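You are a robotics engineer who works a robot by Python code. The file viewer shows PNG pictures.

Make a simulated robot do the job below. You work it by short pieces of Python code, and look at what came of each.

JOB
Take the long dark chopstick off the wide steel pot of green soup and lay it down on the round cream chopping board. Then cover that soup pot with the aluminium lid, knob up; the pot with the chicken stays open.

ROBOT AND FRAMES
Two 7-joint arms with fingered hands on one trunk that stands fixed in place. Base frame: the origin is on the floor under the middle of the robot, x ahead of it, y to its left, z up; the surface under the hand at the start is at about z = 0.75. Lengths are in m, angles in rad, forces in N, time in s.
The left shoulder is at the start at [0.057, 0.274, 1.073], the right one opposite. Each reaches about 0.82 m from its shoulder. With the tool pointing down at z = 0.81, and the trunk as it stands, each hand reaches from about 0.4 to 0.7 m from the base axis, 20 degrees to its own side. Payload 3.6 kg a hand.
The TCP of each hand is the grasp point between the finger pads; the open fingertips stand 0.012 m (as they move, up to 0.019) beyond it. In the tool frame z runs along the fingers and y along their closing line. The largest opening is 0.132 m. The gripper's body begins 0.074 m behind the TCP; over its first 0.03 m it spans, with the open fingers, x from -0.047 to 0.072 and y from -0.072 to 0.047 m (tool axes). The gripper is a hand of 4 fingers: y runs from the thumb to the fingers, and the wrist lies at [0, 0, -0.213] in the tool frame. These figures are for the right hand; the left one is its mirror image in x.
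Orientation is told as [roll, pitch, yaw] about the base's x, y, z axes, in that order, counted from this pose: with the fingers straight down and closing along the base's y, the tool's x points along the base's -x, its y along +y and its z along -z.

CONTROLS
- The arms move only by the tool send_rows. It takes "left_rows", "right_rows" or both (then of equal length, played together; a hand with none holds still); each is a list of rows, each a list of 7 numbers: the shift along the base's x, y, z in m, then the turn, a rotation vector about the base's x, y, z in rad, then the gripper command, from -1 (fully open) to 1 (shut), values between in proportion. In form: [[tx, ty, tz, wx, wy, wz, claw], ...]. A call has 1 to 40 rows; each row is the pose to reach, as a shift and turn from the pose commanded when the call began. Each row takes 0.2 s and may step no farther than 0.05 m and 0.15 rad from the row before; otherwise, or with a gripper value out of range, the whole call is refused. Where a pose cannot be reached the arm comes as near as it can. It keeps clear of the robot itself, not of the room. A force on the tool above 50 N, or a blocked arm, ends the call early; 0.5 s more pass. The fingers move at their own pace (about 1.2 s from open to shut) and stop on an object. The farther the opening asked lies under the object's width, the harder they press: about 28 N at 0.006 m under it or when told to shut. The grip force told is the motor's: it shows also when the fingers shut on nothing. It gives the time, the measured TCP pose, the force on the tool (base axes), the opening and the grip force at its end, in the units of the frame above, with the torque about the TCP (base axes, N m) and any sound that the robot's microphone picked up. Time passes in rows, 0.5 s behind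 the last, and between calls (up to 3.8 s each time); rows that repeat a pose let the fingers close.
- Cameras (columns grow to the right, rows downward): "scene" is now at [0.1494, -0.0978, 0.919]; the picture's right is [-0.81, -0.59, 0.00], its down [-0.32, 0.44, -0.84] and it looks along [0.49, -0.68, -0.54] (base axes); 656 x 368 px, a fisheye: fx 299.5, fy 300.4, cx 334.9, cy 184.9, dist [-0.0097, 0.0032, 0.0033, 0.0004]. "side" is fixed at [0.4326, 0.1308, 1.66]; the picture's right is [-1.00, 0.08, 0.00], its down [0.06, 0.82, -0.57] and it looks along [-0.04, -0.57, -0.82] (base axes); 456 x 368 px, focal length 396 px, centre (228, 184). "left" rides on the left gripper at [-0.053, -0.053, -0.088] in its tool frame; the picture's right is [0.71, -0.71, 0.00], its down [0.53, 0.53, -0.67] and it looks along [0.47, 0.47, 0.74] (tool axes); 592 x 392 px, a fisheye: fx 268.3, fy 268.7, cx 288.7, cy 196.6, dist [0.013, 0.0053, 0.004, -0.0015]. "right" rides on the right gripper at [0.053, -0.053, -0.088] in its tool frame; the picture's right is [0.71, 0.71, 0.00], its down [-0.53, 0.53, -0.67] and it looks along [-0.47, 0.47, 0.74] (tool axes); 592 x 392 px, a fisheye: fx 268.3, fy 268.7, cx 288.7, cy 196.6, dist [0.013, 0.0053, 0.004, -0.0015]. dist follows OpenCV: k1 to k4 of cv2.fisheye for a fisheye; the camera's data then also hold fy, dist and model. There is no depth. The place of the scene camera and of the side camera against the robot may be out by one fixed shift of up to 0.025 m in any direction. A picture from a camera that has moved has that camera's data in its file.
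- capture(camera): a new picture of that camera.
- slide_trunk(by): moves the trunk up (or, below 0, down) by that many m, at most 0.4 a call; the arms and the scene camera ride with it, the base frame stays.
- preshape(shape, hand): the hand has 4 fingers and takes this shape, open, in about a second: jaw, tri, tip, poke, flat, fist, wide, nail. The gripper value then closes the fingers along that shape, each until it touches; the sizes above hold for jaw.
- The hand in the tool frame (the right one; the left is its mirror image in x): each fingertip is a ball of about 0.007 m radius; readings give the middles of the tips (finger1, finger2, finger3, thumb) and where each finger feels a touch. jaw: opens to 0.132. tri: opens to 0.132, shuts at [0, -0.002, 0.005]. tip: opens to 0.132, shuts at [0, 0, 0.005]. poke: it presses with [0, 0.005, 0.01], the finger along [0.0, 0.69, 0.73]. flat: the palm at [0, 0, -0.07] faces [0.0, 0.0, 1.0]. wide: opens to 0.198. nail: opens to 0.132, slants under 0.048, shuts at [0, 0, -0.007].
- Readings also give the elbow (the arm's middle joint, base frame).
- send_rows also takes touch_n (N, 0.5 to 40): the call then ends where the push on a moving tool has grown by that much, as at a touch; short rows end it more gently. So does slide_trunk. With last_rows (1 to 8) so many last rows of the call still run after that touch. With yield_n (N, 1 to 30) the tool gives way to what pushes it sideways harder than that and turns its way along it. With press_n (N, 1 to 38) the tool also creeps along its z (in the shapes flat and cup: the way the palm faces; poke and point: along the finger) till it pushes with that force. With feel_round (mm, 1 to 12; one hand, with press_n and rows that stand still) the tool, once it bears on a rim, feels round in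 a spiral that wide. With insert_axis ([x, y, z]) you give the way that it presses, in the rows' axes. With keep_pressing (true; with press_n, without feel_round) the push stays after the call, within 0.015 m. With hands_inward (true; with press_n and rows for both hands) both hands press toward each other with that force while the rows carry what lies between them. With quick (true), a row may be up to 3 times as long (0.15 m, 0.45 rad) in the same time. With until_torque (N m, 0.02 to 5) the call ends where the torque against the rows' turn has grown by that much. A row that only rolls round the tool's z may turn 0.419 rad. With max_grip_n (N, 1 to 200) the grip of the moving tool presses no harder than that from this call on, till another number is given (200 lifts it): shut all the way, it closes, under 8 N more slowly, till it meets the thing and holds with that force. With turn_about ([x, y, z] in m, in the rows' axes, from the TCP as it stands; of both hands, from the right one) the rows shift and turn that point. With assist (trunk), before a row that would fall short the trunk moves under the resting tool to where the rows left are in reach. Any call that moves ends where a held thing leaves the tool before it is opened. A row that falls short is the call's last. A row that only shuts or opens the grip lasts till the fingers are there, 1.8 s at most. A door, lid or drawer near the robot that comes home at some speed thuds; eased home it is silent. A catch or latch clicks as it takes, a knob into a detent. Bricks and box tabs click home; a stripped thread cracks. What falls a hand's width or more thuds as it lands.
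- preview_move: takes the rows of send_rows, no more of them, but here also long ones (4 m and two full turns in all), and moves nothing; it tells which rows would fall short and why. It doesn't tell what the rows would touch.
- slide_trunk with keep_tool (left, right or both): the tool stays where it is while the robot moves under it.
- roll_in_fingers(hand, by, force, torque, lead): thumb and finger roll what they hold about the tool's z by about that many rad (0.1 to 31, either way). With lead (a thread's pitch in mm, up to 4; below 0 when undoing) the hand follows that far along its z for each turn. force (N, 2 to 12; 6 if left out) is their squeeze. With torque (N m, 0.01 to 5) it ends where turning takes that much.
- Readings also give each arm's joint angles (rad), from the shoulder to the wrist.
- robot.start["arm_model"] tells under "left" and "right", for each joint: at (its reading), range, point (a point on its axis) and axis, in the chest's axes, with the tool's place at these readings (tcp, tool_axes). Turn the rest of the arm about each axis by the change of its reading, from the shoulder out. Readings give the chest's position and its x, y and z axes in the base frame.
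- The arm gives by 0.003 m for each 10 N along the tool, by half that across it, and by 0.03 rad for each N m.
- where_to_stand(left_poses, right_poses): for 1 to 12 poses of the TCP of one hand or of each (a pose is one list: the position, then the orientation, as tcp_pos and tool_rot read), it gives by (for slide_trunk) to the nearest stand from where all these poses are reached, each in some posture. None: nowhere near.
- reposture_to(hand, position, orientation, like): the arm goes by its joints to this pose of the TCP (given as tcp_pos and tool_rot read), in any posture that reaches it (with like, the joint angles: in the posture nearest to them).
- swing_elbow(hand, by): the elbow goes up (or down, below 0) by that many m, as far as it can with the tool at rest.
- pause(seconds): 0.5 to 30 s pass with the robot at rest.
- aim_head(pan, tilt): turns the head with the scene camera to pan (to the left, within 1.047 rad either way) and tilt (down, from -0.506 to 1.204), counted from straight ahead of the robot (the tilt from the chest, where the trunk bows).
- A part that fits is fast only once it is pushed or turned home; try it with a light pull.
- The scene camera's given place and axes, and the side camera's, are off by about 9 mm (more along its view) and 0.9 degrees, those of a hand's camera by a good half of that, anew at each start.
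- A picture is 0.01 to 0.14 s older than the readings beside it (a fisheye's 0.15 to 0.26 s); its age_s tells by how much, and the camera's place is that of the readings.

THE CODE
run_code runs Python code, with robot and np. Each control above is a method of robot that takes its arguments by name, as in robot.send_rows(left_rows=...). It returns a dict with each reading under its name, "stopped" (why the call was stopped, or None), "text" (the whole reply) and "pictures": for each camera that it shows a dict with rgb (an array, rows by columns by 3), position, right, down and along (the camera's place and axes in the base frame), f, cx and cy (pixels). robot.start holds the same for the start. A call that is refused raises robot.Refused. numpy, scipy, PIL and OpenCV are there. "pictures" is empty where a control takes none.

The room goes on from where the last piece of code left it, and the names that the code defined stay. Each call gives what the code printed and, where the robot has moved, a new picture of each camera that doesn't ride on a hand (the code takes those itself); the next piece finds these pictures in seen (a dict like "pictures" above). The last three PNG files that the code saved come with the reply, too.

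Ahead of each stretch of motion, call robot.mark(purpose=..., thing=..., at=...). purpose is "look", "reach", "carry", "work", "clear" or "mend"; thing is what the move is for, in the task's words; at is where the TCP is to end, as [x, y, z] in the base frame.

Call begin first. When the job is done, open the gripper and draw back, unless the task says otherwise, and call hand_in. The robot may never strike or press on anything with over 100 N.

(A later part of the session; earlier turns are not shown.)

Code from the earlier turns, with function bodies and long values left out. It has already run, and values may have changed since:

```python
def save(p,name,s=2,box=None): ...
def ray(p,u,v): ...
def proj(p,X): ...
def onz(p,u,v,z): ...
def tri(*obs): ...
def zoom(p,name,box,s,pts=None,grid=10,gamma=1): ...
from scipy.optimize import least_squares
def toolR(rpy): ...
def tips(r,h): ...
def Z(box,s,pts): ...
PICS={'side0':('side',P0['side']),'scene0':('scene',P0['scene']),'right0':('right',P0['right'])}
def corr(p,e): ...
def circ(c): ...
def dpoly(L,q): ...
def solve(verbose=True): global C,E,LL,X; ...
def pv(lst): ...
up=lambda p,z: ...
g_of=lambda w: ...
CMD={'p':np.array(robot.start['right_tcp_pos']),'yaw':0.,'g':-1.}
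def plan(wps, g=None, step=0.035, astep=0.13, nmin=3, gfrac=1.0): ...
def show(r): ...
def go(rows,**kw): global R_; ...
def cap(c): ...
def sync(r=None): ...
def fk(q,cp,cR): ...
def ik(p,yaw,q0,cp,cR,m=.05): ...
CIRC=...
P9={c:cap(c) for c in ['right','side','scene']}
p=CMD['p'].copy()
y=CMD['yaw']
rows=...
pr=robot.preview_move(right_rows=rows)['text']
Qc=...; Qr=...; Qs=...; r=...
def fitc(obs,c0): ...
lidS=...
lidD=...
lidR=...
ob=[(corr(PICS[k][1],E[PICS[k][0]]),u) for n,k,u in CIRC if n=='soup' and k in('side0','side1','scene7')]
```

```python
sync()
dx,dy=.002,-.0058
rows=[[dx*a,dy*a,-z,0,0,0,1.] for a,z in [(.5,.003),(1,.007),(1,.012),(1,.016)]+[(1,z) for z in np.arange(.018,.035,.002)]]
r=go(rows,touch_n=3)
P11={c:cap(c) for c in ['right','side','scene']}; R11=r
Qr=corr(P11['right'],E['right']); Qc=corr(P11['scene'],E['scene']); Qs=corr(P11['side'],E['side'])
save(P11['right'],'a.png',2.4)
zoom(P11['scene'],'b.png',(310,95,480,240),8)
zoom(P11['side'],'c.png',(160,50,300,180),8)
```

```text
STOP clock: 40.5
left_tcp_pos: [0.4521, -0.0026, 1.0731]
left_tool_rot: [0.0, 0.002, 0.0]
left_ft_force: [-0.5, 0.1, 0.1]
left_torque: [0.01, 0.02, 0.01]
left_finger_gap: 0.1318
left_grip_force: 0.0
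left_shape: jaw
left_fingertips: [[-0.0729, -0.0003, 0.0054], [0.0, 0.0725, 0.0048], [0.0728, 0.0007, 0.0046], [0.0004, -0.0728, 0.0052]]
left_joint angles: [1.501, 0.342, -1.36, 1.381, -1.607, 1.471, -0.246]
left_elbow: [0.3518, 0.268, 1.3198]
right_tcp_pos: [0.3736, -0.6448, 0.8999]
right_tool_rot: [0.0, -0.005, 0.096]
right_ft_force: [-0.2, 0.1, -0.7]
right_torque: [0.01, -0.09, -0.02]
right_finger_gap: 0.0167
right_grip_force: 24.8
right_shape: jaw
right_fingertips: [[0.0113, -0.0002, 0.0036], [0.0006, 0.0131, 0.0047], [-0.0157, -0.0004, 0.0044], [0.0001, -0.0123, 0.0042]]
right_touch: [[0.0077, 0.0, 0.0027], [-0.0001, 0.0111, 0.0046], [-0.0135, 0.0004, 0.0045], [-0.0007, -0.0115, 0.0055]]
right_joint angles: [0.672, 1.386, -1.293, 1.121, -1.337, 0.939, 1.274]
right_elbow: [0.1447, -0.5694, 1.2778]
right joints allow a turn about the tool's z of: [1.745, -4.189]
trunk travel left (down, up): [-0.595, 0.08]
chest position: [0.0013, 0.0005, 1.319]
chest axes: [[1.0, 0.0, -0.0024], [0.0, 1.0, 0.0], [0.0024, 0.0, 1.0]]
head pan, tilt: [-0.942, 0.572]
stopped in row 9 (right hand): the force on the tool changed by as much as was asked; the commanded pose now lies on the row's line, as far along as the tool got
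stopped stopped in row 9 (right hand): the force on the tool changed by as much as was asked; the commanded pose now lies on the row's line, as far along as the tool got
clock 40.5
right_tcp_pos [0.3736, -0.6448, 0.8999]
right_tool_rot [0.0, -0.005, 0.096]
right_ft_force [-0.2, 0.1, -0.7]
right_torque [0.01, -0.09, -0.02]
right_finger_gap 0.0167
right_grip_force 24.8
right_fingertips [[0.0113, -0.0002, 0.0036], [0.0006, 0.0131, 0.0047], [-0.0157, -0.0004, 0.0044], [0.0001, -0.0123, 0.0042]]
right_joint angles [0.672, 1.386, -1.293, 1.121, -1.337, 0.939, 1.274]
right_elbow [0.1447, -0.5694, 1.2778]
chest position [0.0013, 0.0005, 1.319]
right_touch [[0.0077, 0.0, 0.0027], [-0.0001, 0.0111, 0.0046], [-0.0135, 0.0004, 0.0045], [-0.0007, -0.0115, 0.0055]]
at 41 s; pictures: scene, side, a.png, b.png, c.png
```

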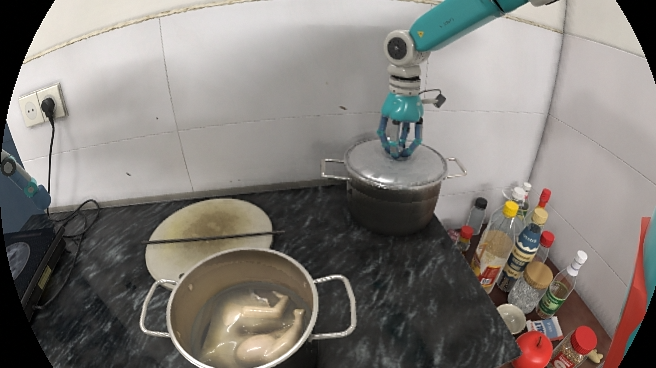

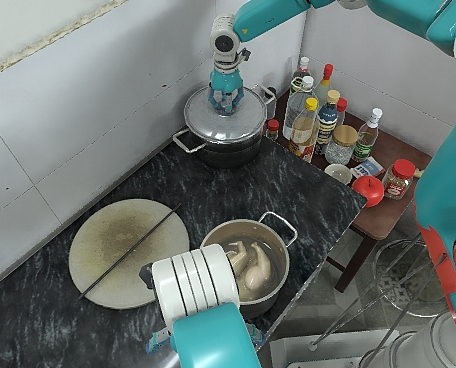

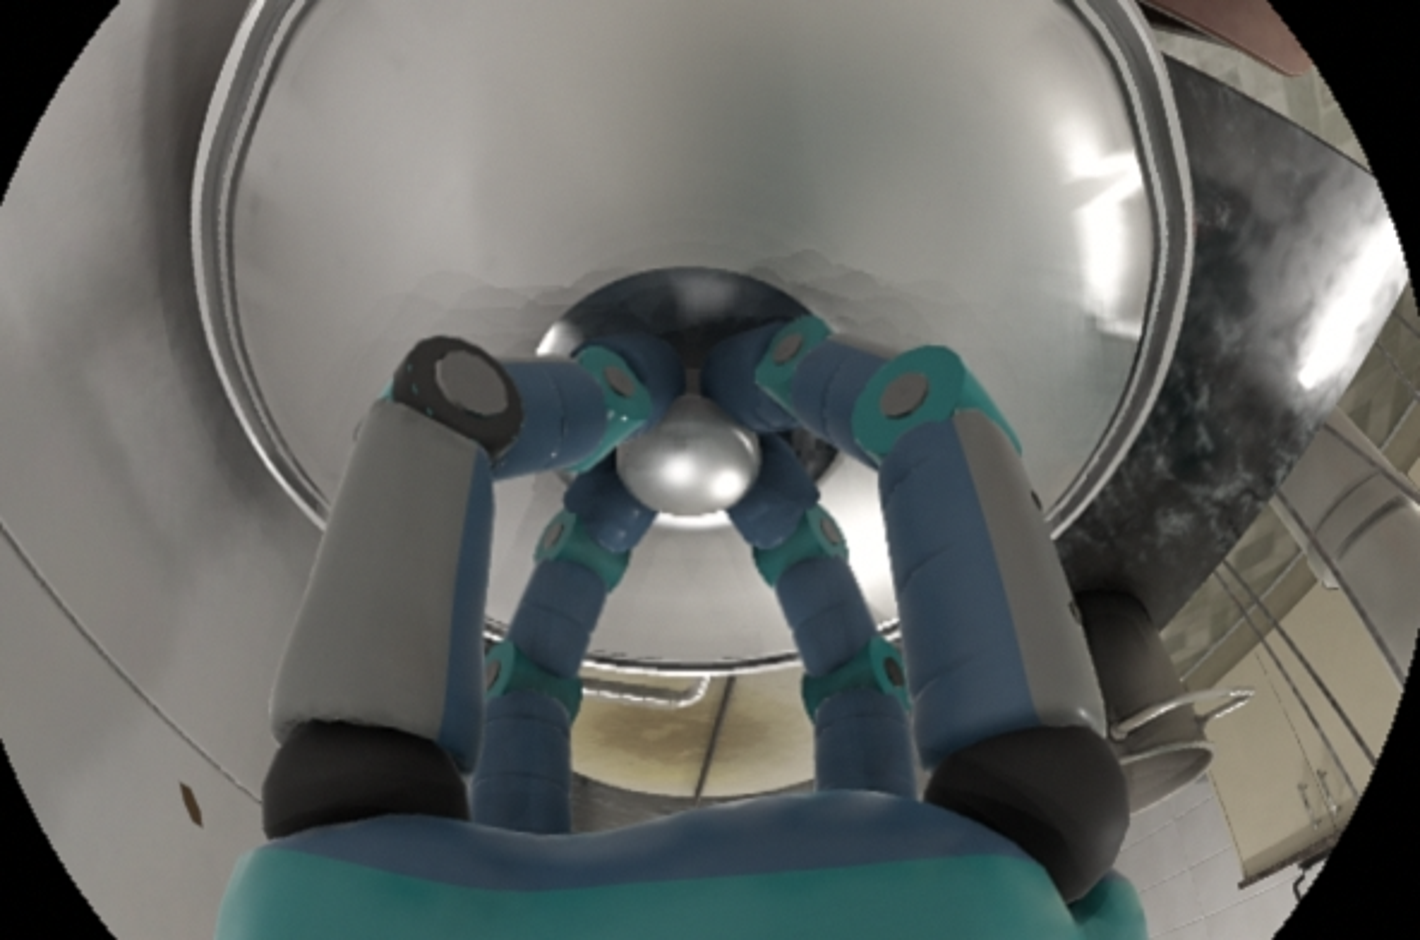

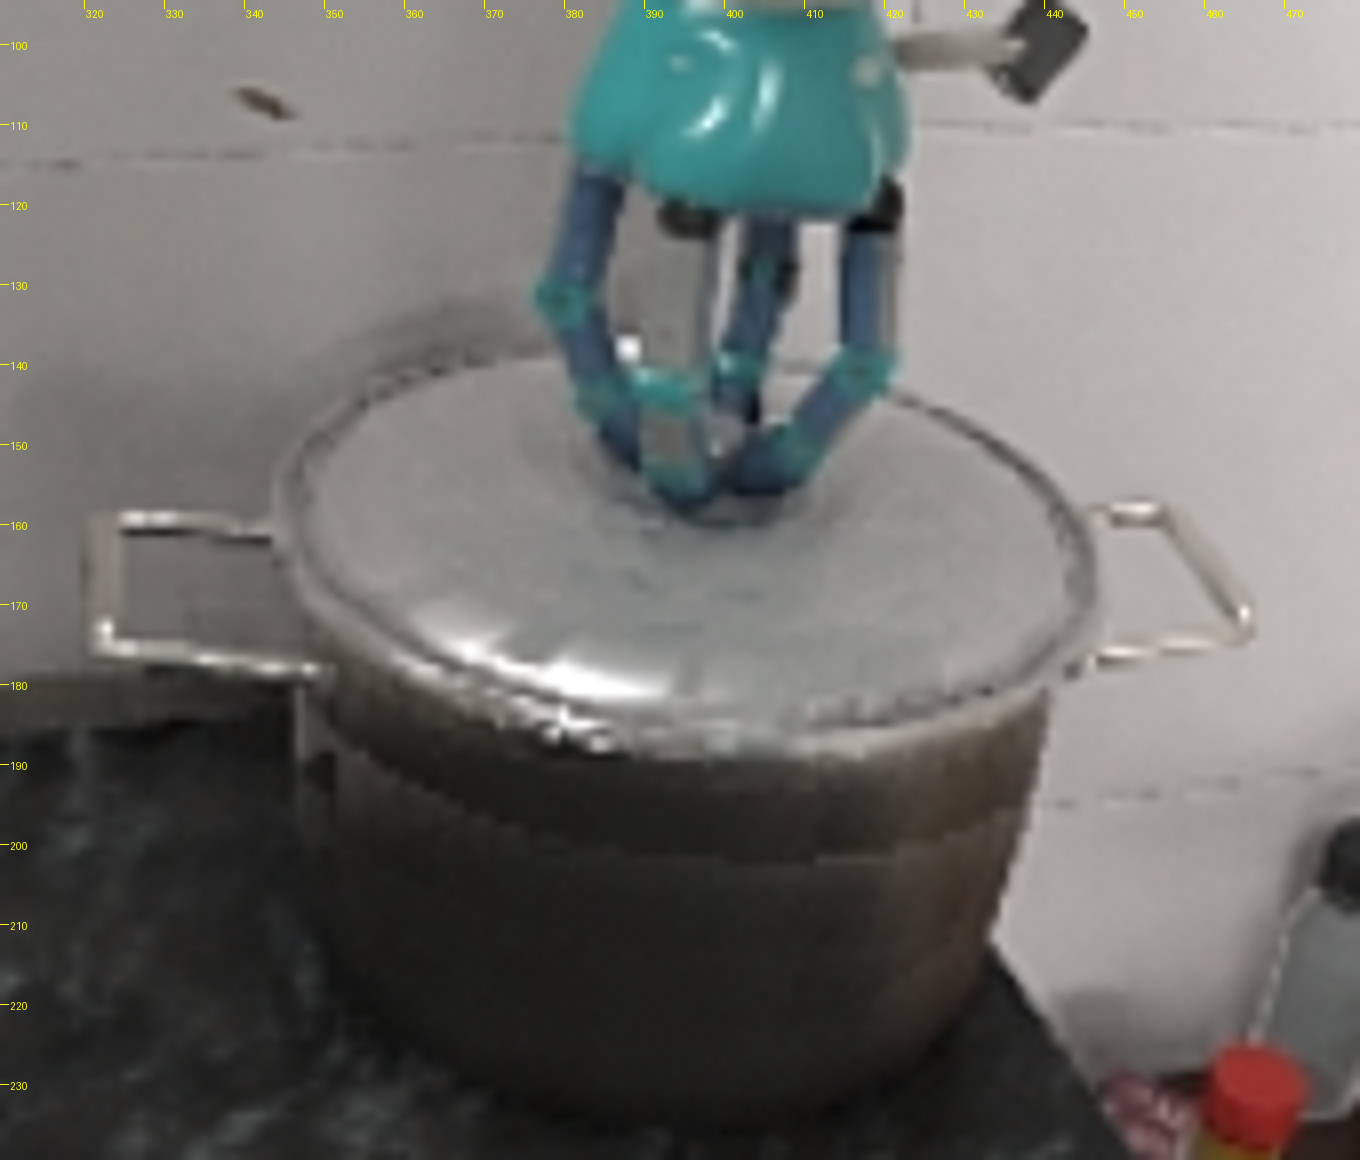

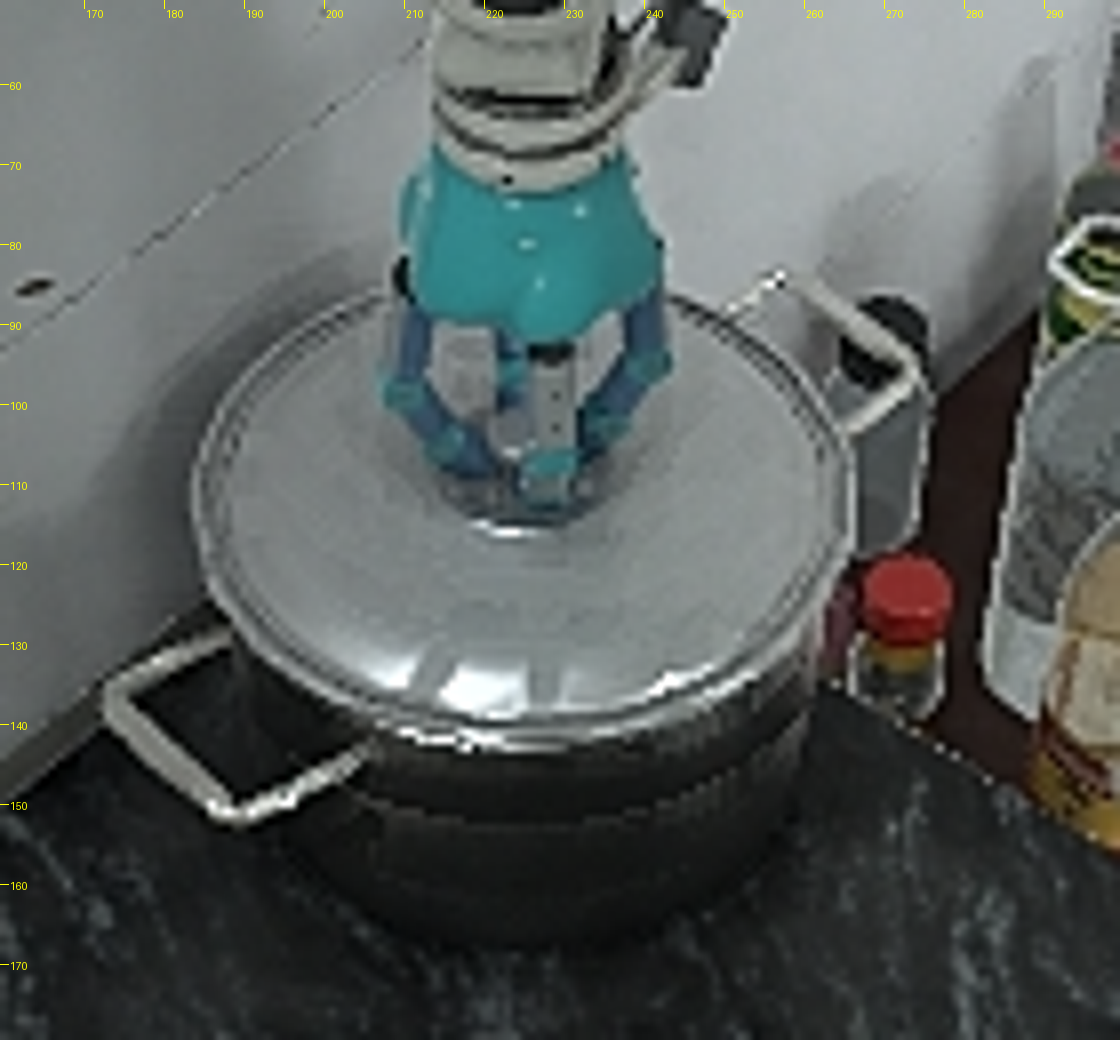

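```python
lidS=Z((310,95),8,[(270,500),(290,447),(350,395),(440,362),(540,345),(900,388),(990,425),(1060,485),(1100,570),(1090,635),(1030,690),(930,737),(820,757),(700,757),(560,740),(440,700),(340,642),(280,570)])
lidD=Z((160,50),8,[(190,505),(203,440),(255,368),(320,318),(370,294),(700,295),(765,335),(825,400),(856,470),(857,535),(835,600),(780,665),(690,720),(600,744),(500,748),(400,733),(300,688),(222,610)])
print('lid',fitc([(Qc,lidS),(Qs,lidD)],[.374,-.64,.877,.113]))
print('pot',fitc(ob,C['soup']))
```

```text
lid (array([ 0.3741, -0.6399,  0.8785,  0.1133]), np.float64(0.52))
pot (array([ 0.3744, -0.6407,  0.8728,  0.11  ]), np.float64(0.38))
at 41 s; pictures: none, as the robot has not moved
```

```python
sync(); CMD['g']=1.; p=CMD['p'].copy(); y=CMD['yaw']
END=[.31,-.55,1.04]
robot.mark(purpose='clear',thing='aluminium lid',at=END)
rows=[[0,0,0,0,0,0,g_of(.024)],[0,0,0,0,0,0,g_of(.036)],[0,0,.002,0,0,0,g_of(.044)]]
CMD['g']=g_of(.046)
rows+=plan([[p[0],p[1],.94,y],[.355,-.615,1.0,y],[*END,y]],g=-1.,step=.026)
pr=robot.preview_move(right_rows=rows)['text']; print(len(rows),pr)
if 'every row is in reach' in pr:
    r=go(rows)
    P12={c:cap(c) for c in ['right','side','scene']}
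    Qc=corr(P12['scene'],E['scene']); Qs=corr(P12['side'],E['side'])
    zoom(P12['scene'],'a.png',(310,95,480,240),8,pts=proj(Qc,circ([.3744,-.6407,.878,.1133])[::8]))
    save(P12['side'],'b.png',3); save(P12['right'],'c.png',2)
```

```text
13 every row is in reach
right fingertips at the last pose, as now bent (base frame): [[0.298, -0.551, 1.036], [0.308, -0.536, 1.036], [0.324, -0.549, 1.036], [0.311, -0.562, 1.036]]
stopped None
clock 44.4
right_tcp_pos [0.3112, -0.5511, 1.0416]
right_tool_rot [0.002, -0.003, 0.094]
right_ft_force [0.9, 0.0, 0.0]
right_torque [0.04, 0.0, 0.0]
right_finger_gap 0.131
right_grip_force 0.2
right_fingertips [[0.074, -0.0009, 0.0052], [0.0006, 0.0732, 0.0048], [-0.0725, 0.0004, 0.0047], [0.0005, -0.0722, 0.0054]]
right_joint angles [0.747, 1.862, -1.229, 1.923, -1.431, 1.021, 1.723]
right_elbow [0.0621, -0.582, 1.401]
chest position [0.0012, 0.0004, 1.319]
at 44 s; pictures: scene, side, a.png, b.png, c.png
```

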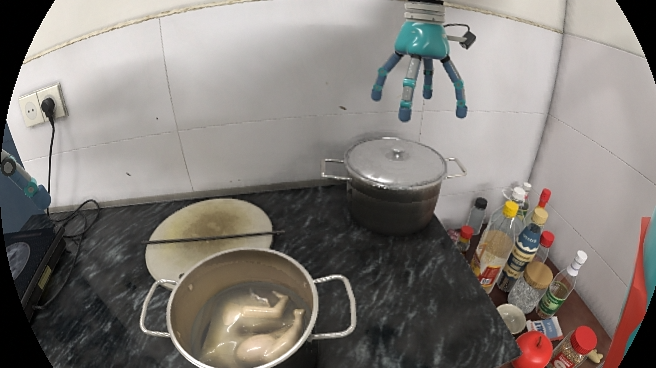

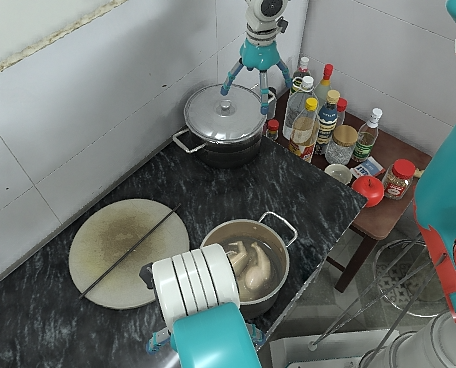

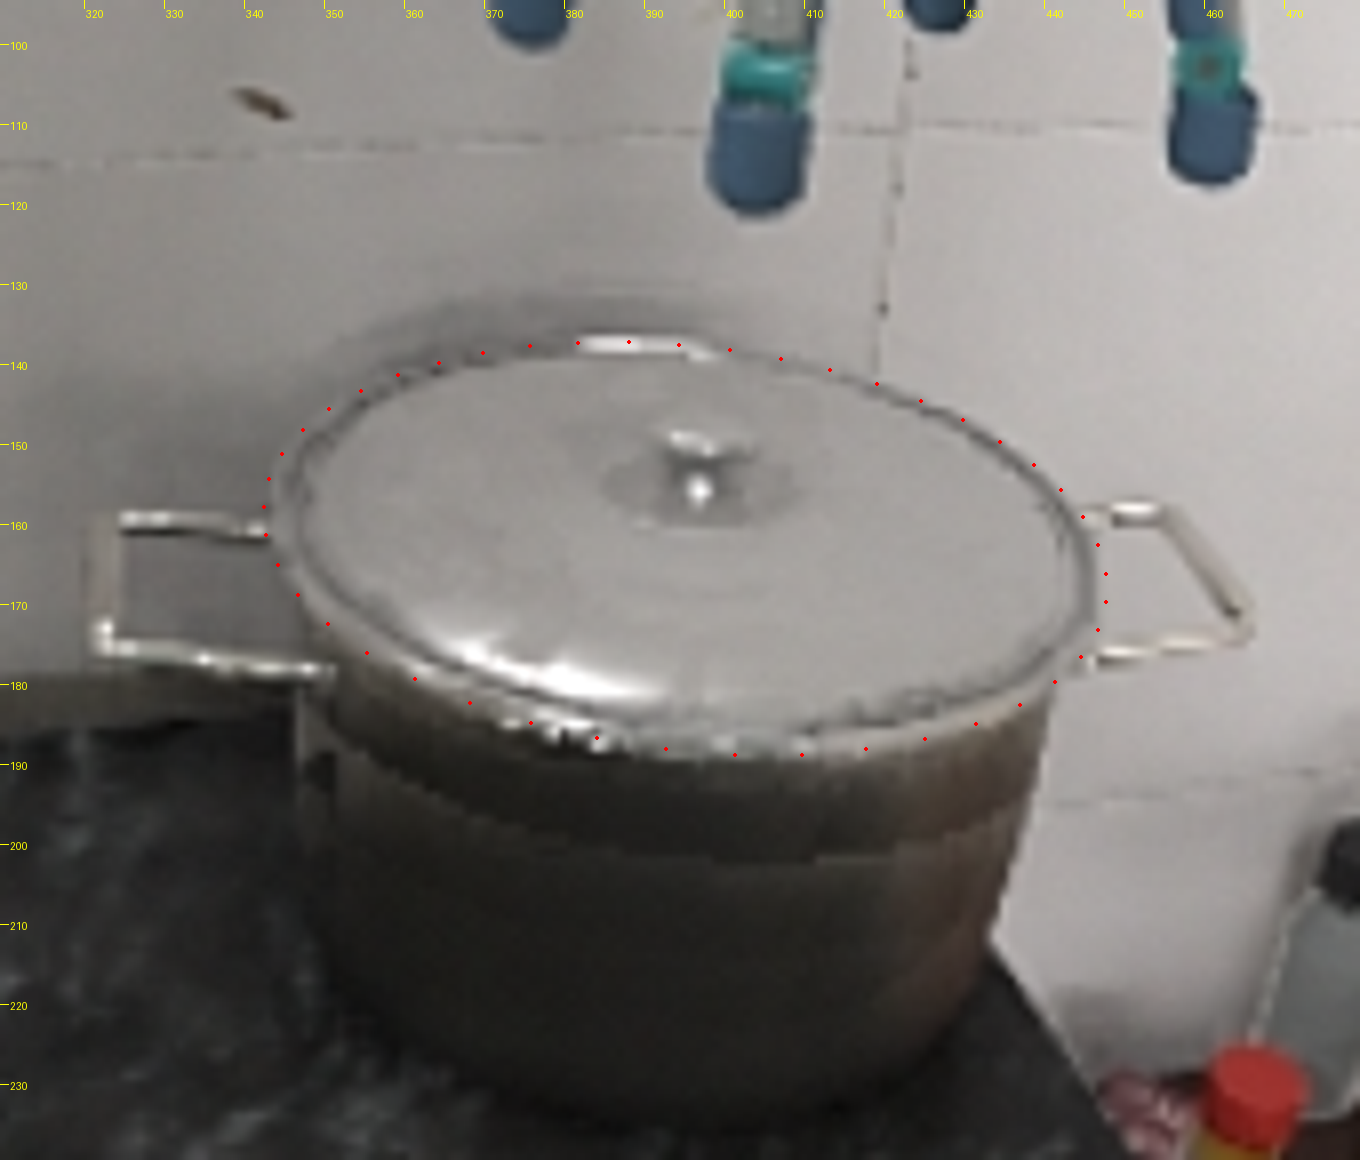

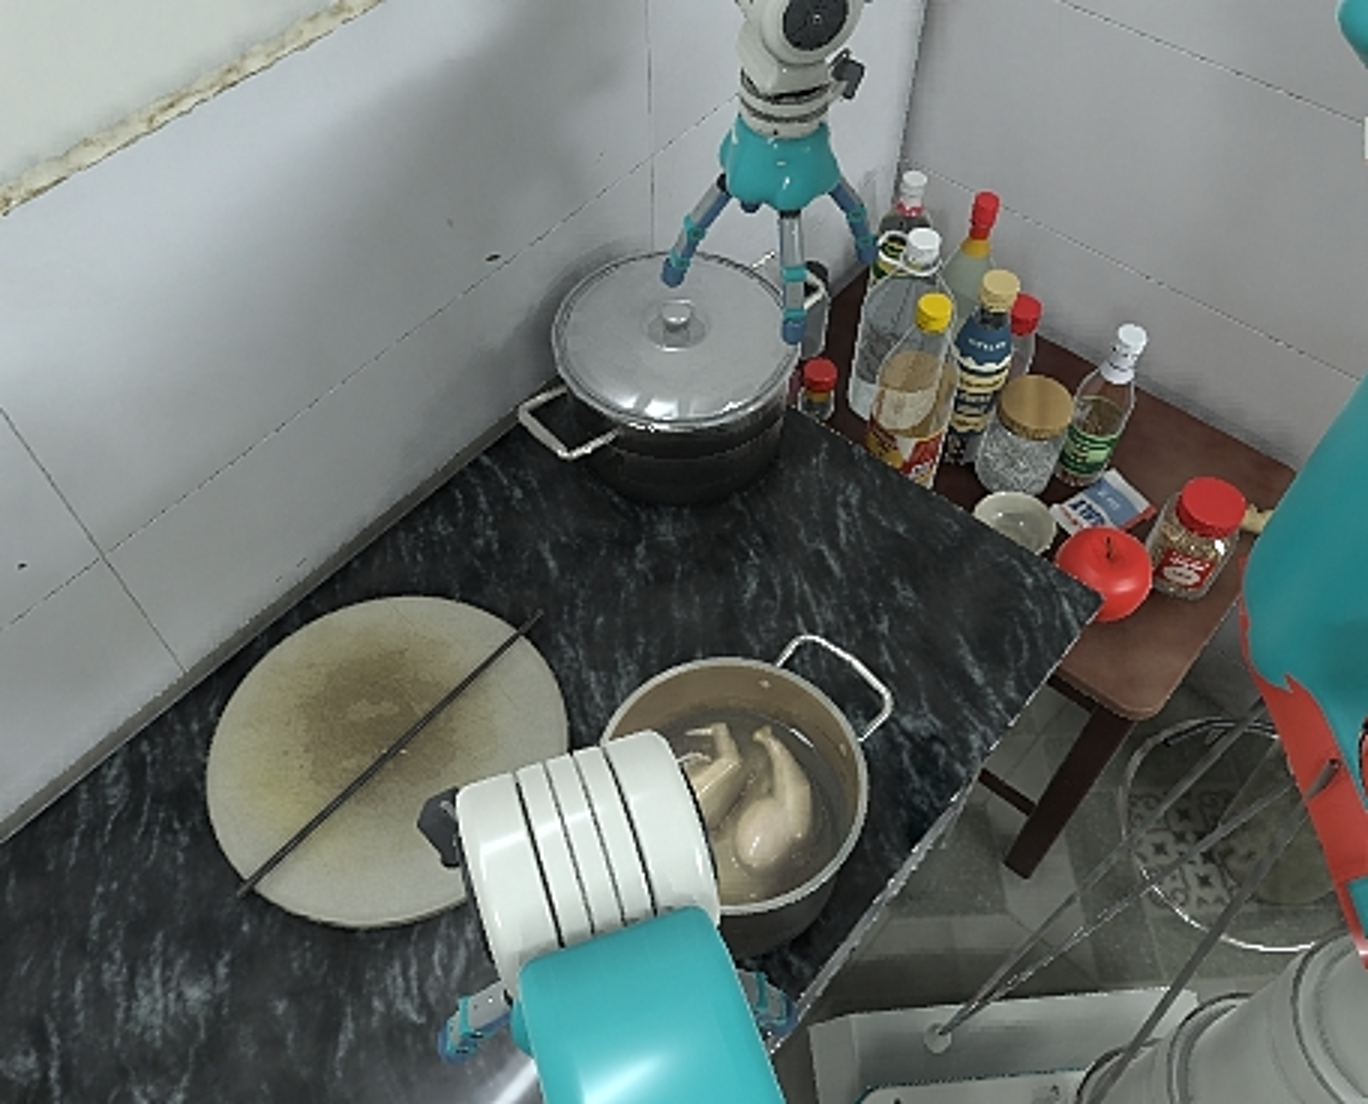

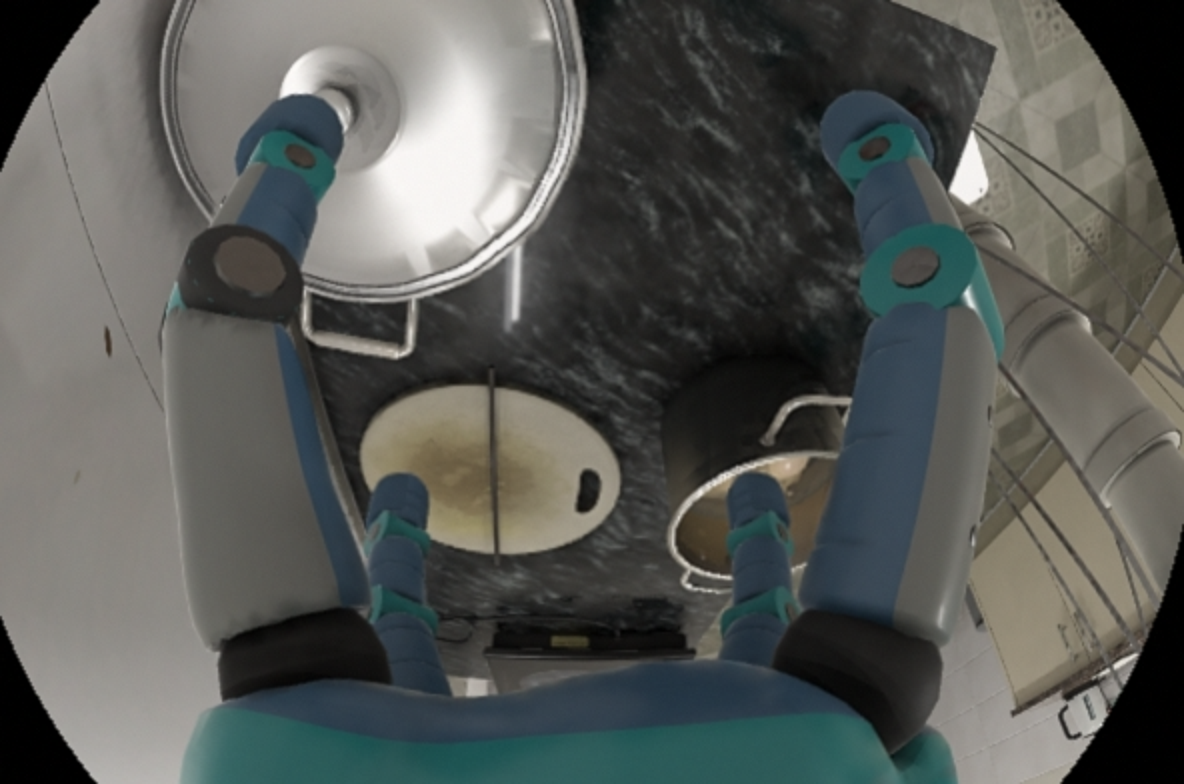

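Request:
hand_in()

```text
Handed in.
```

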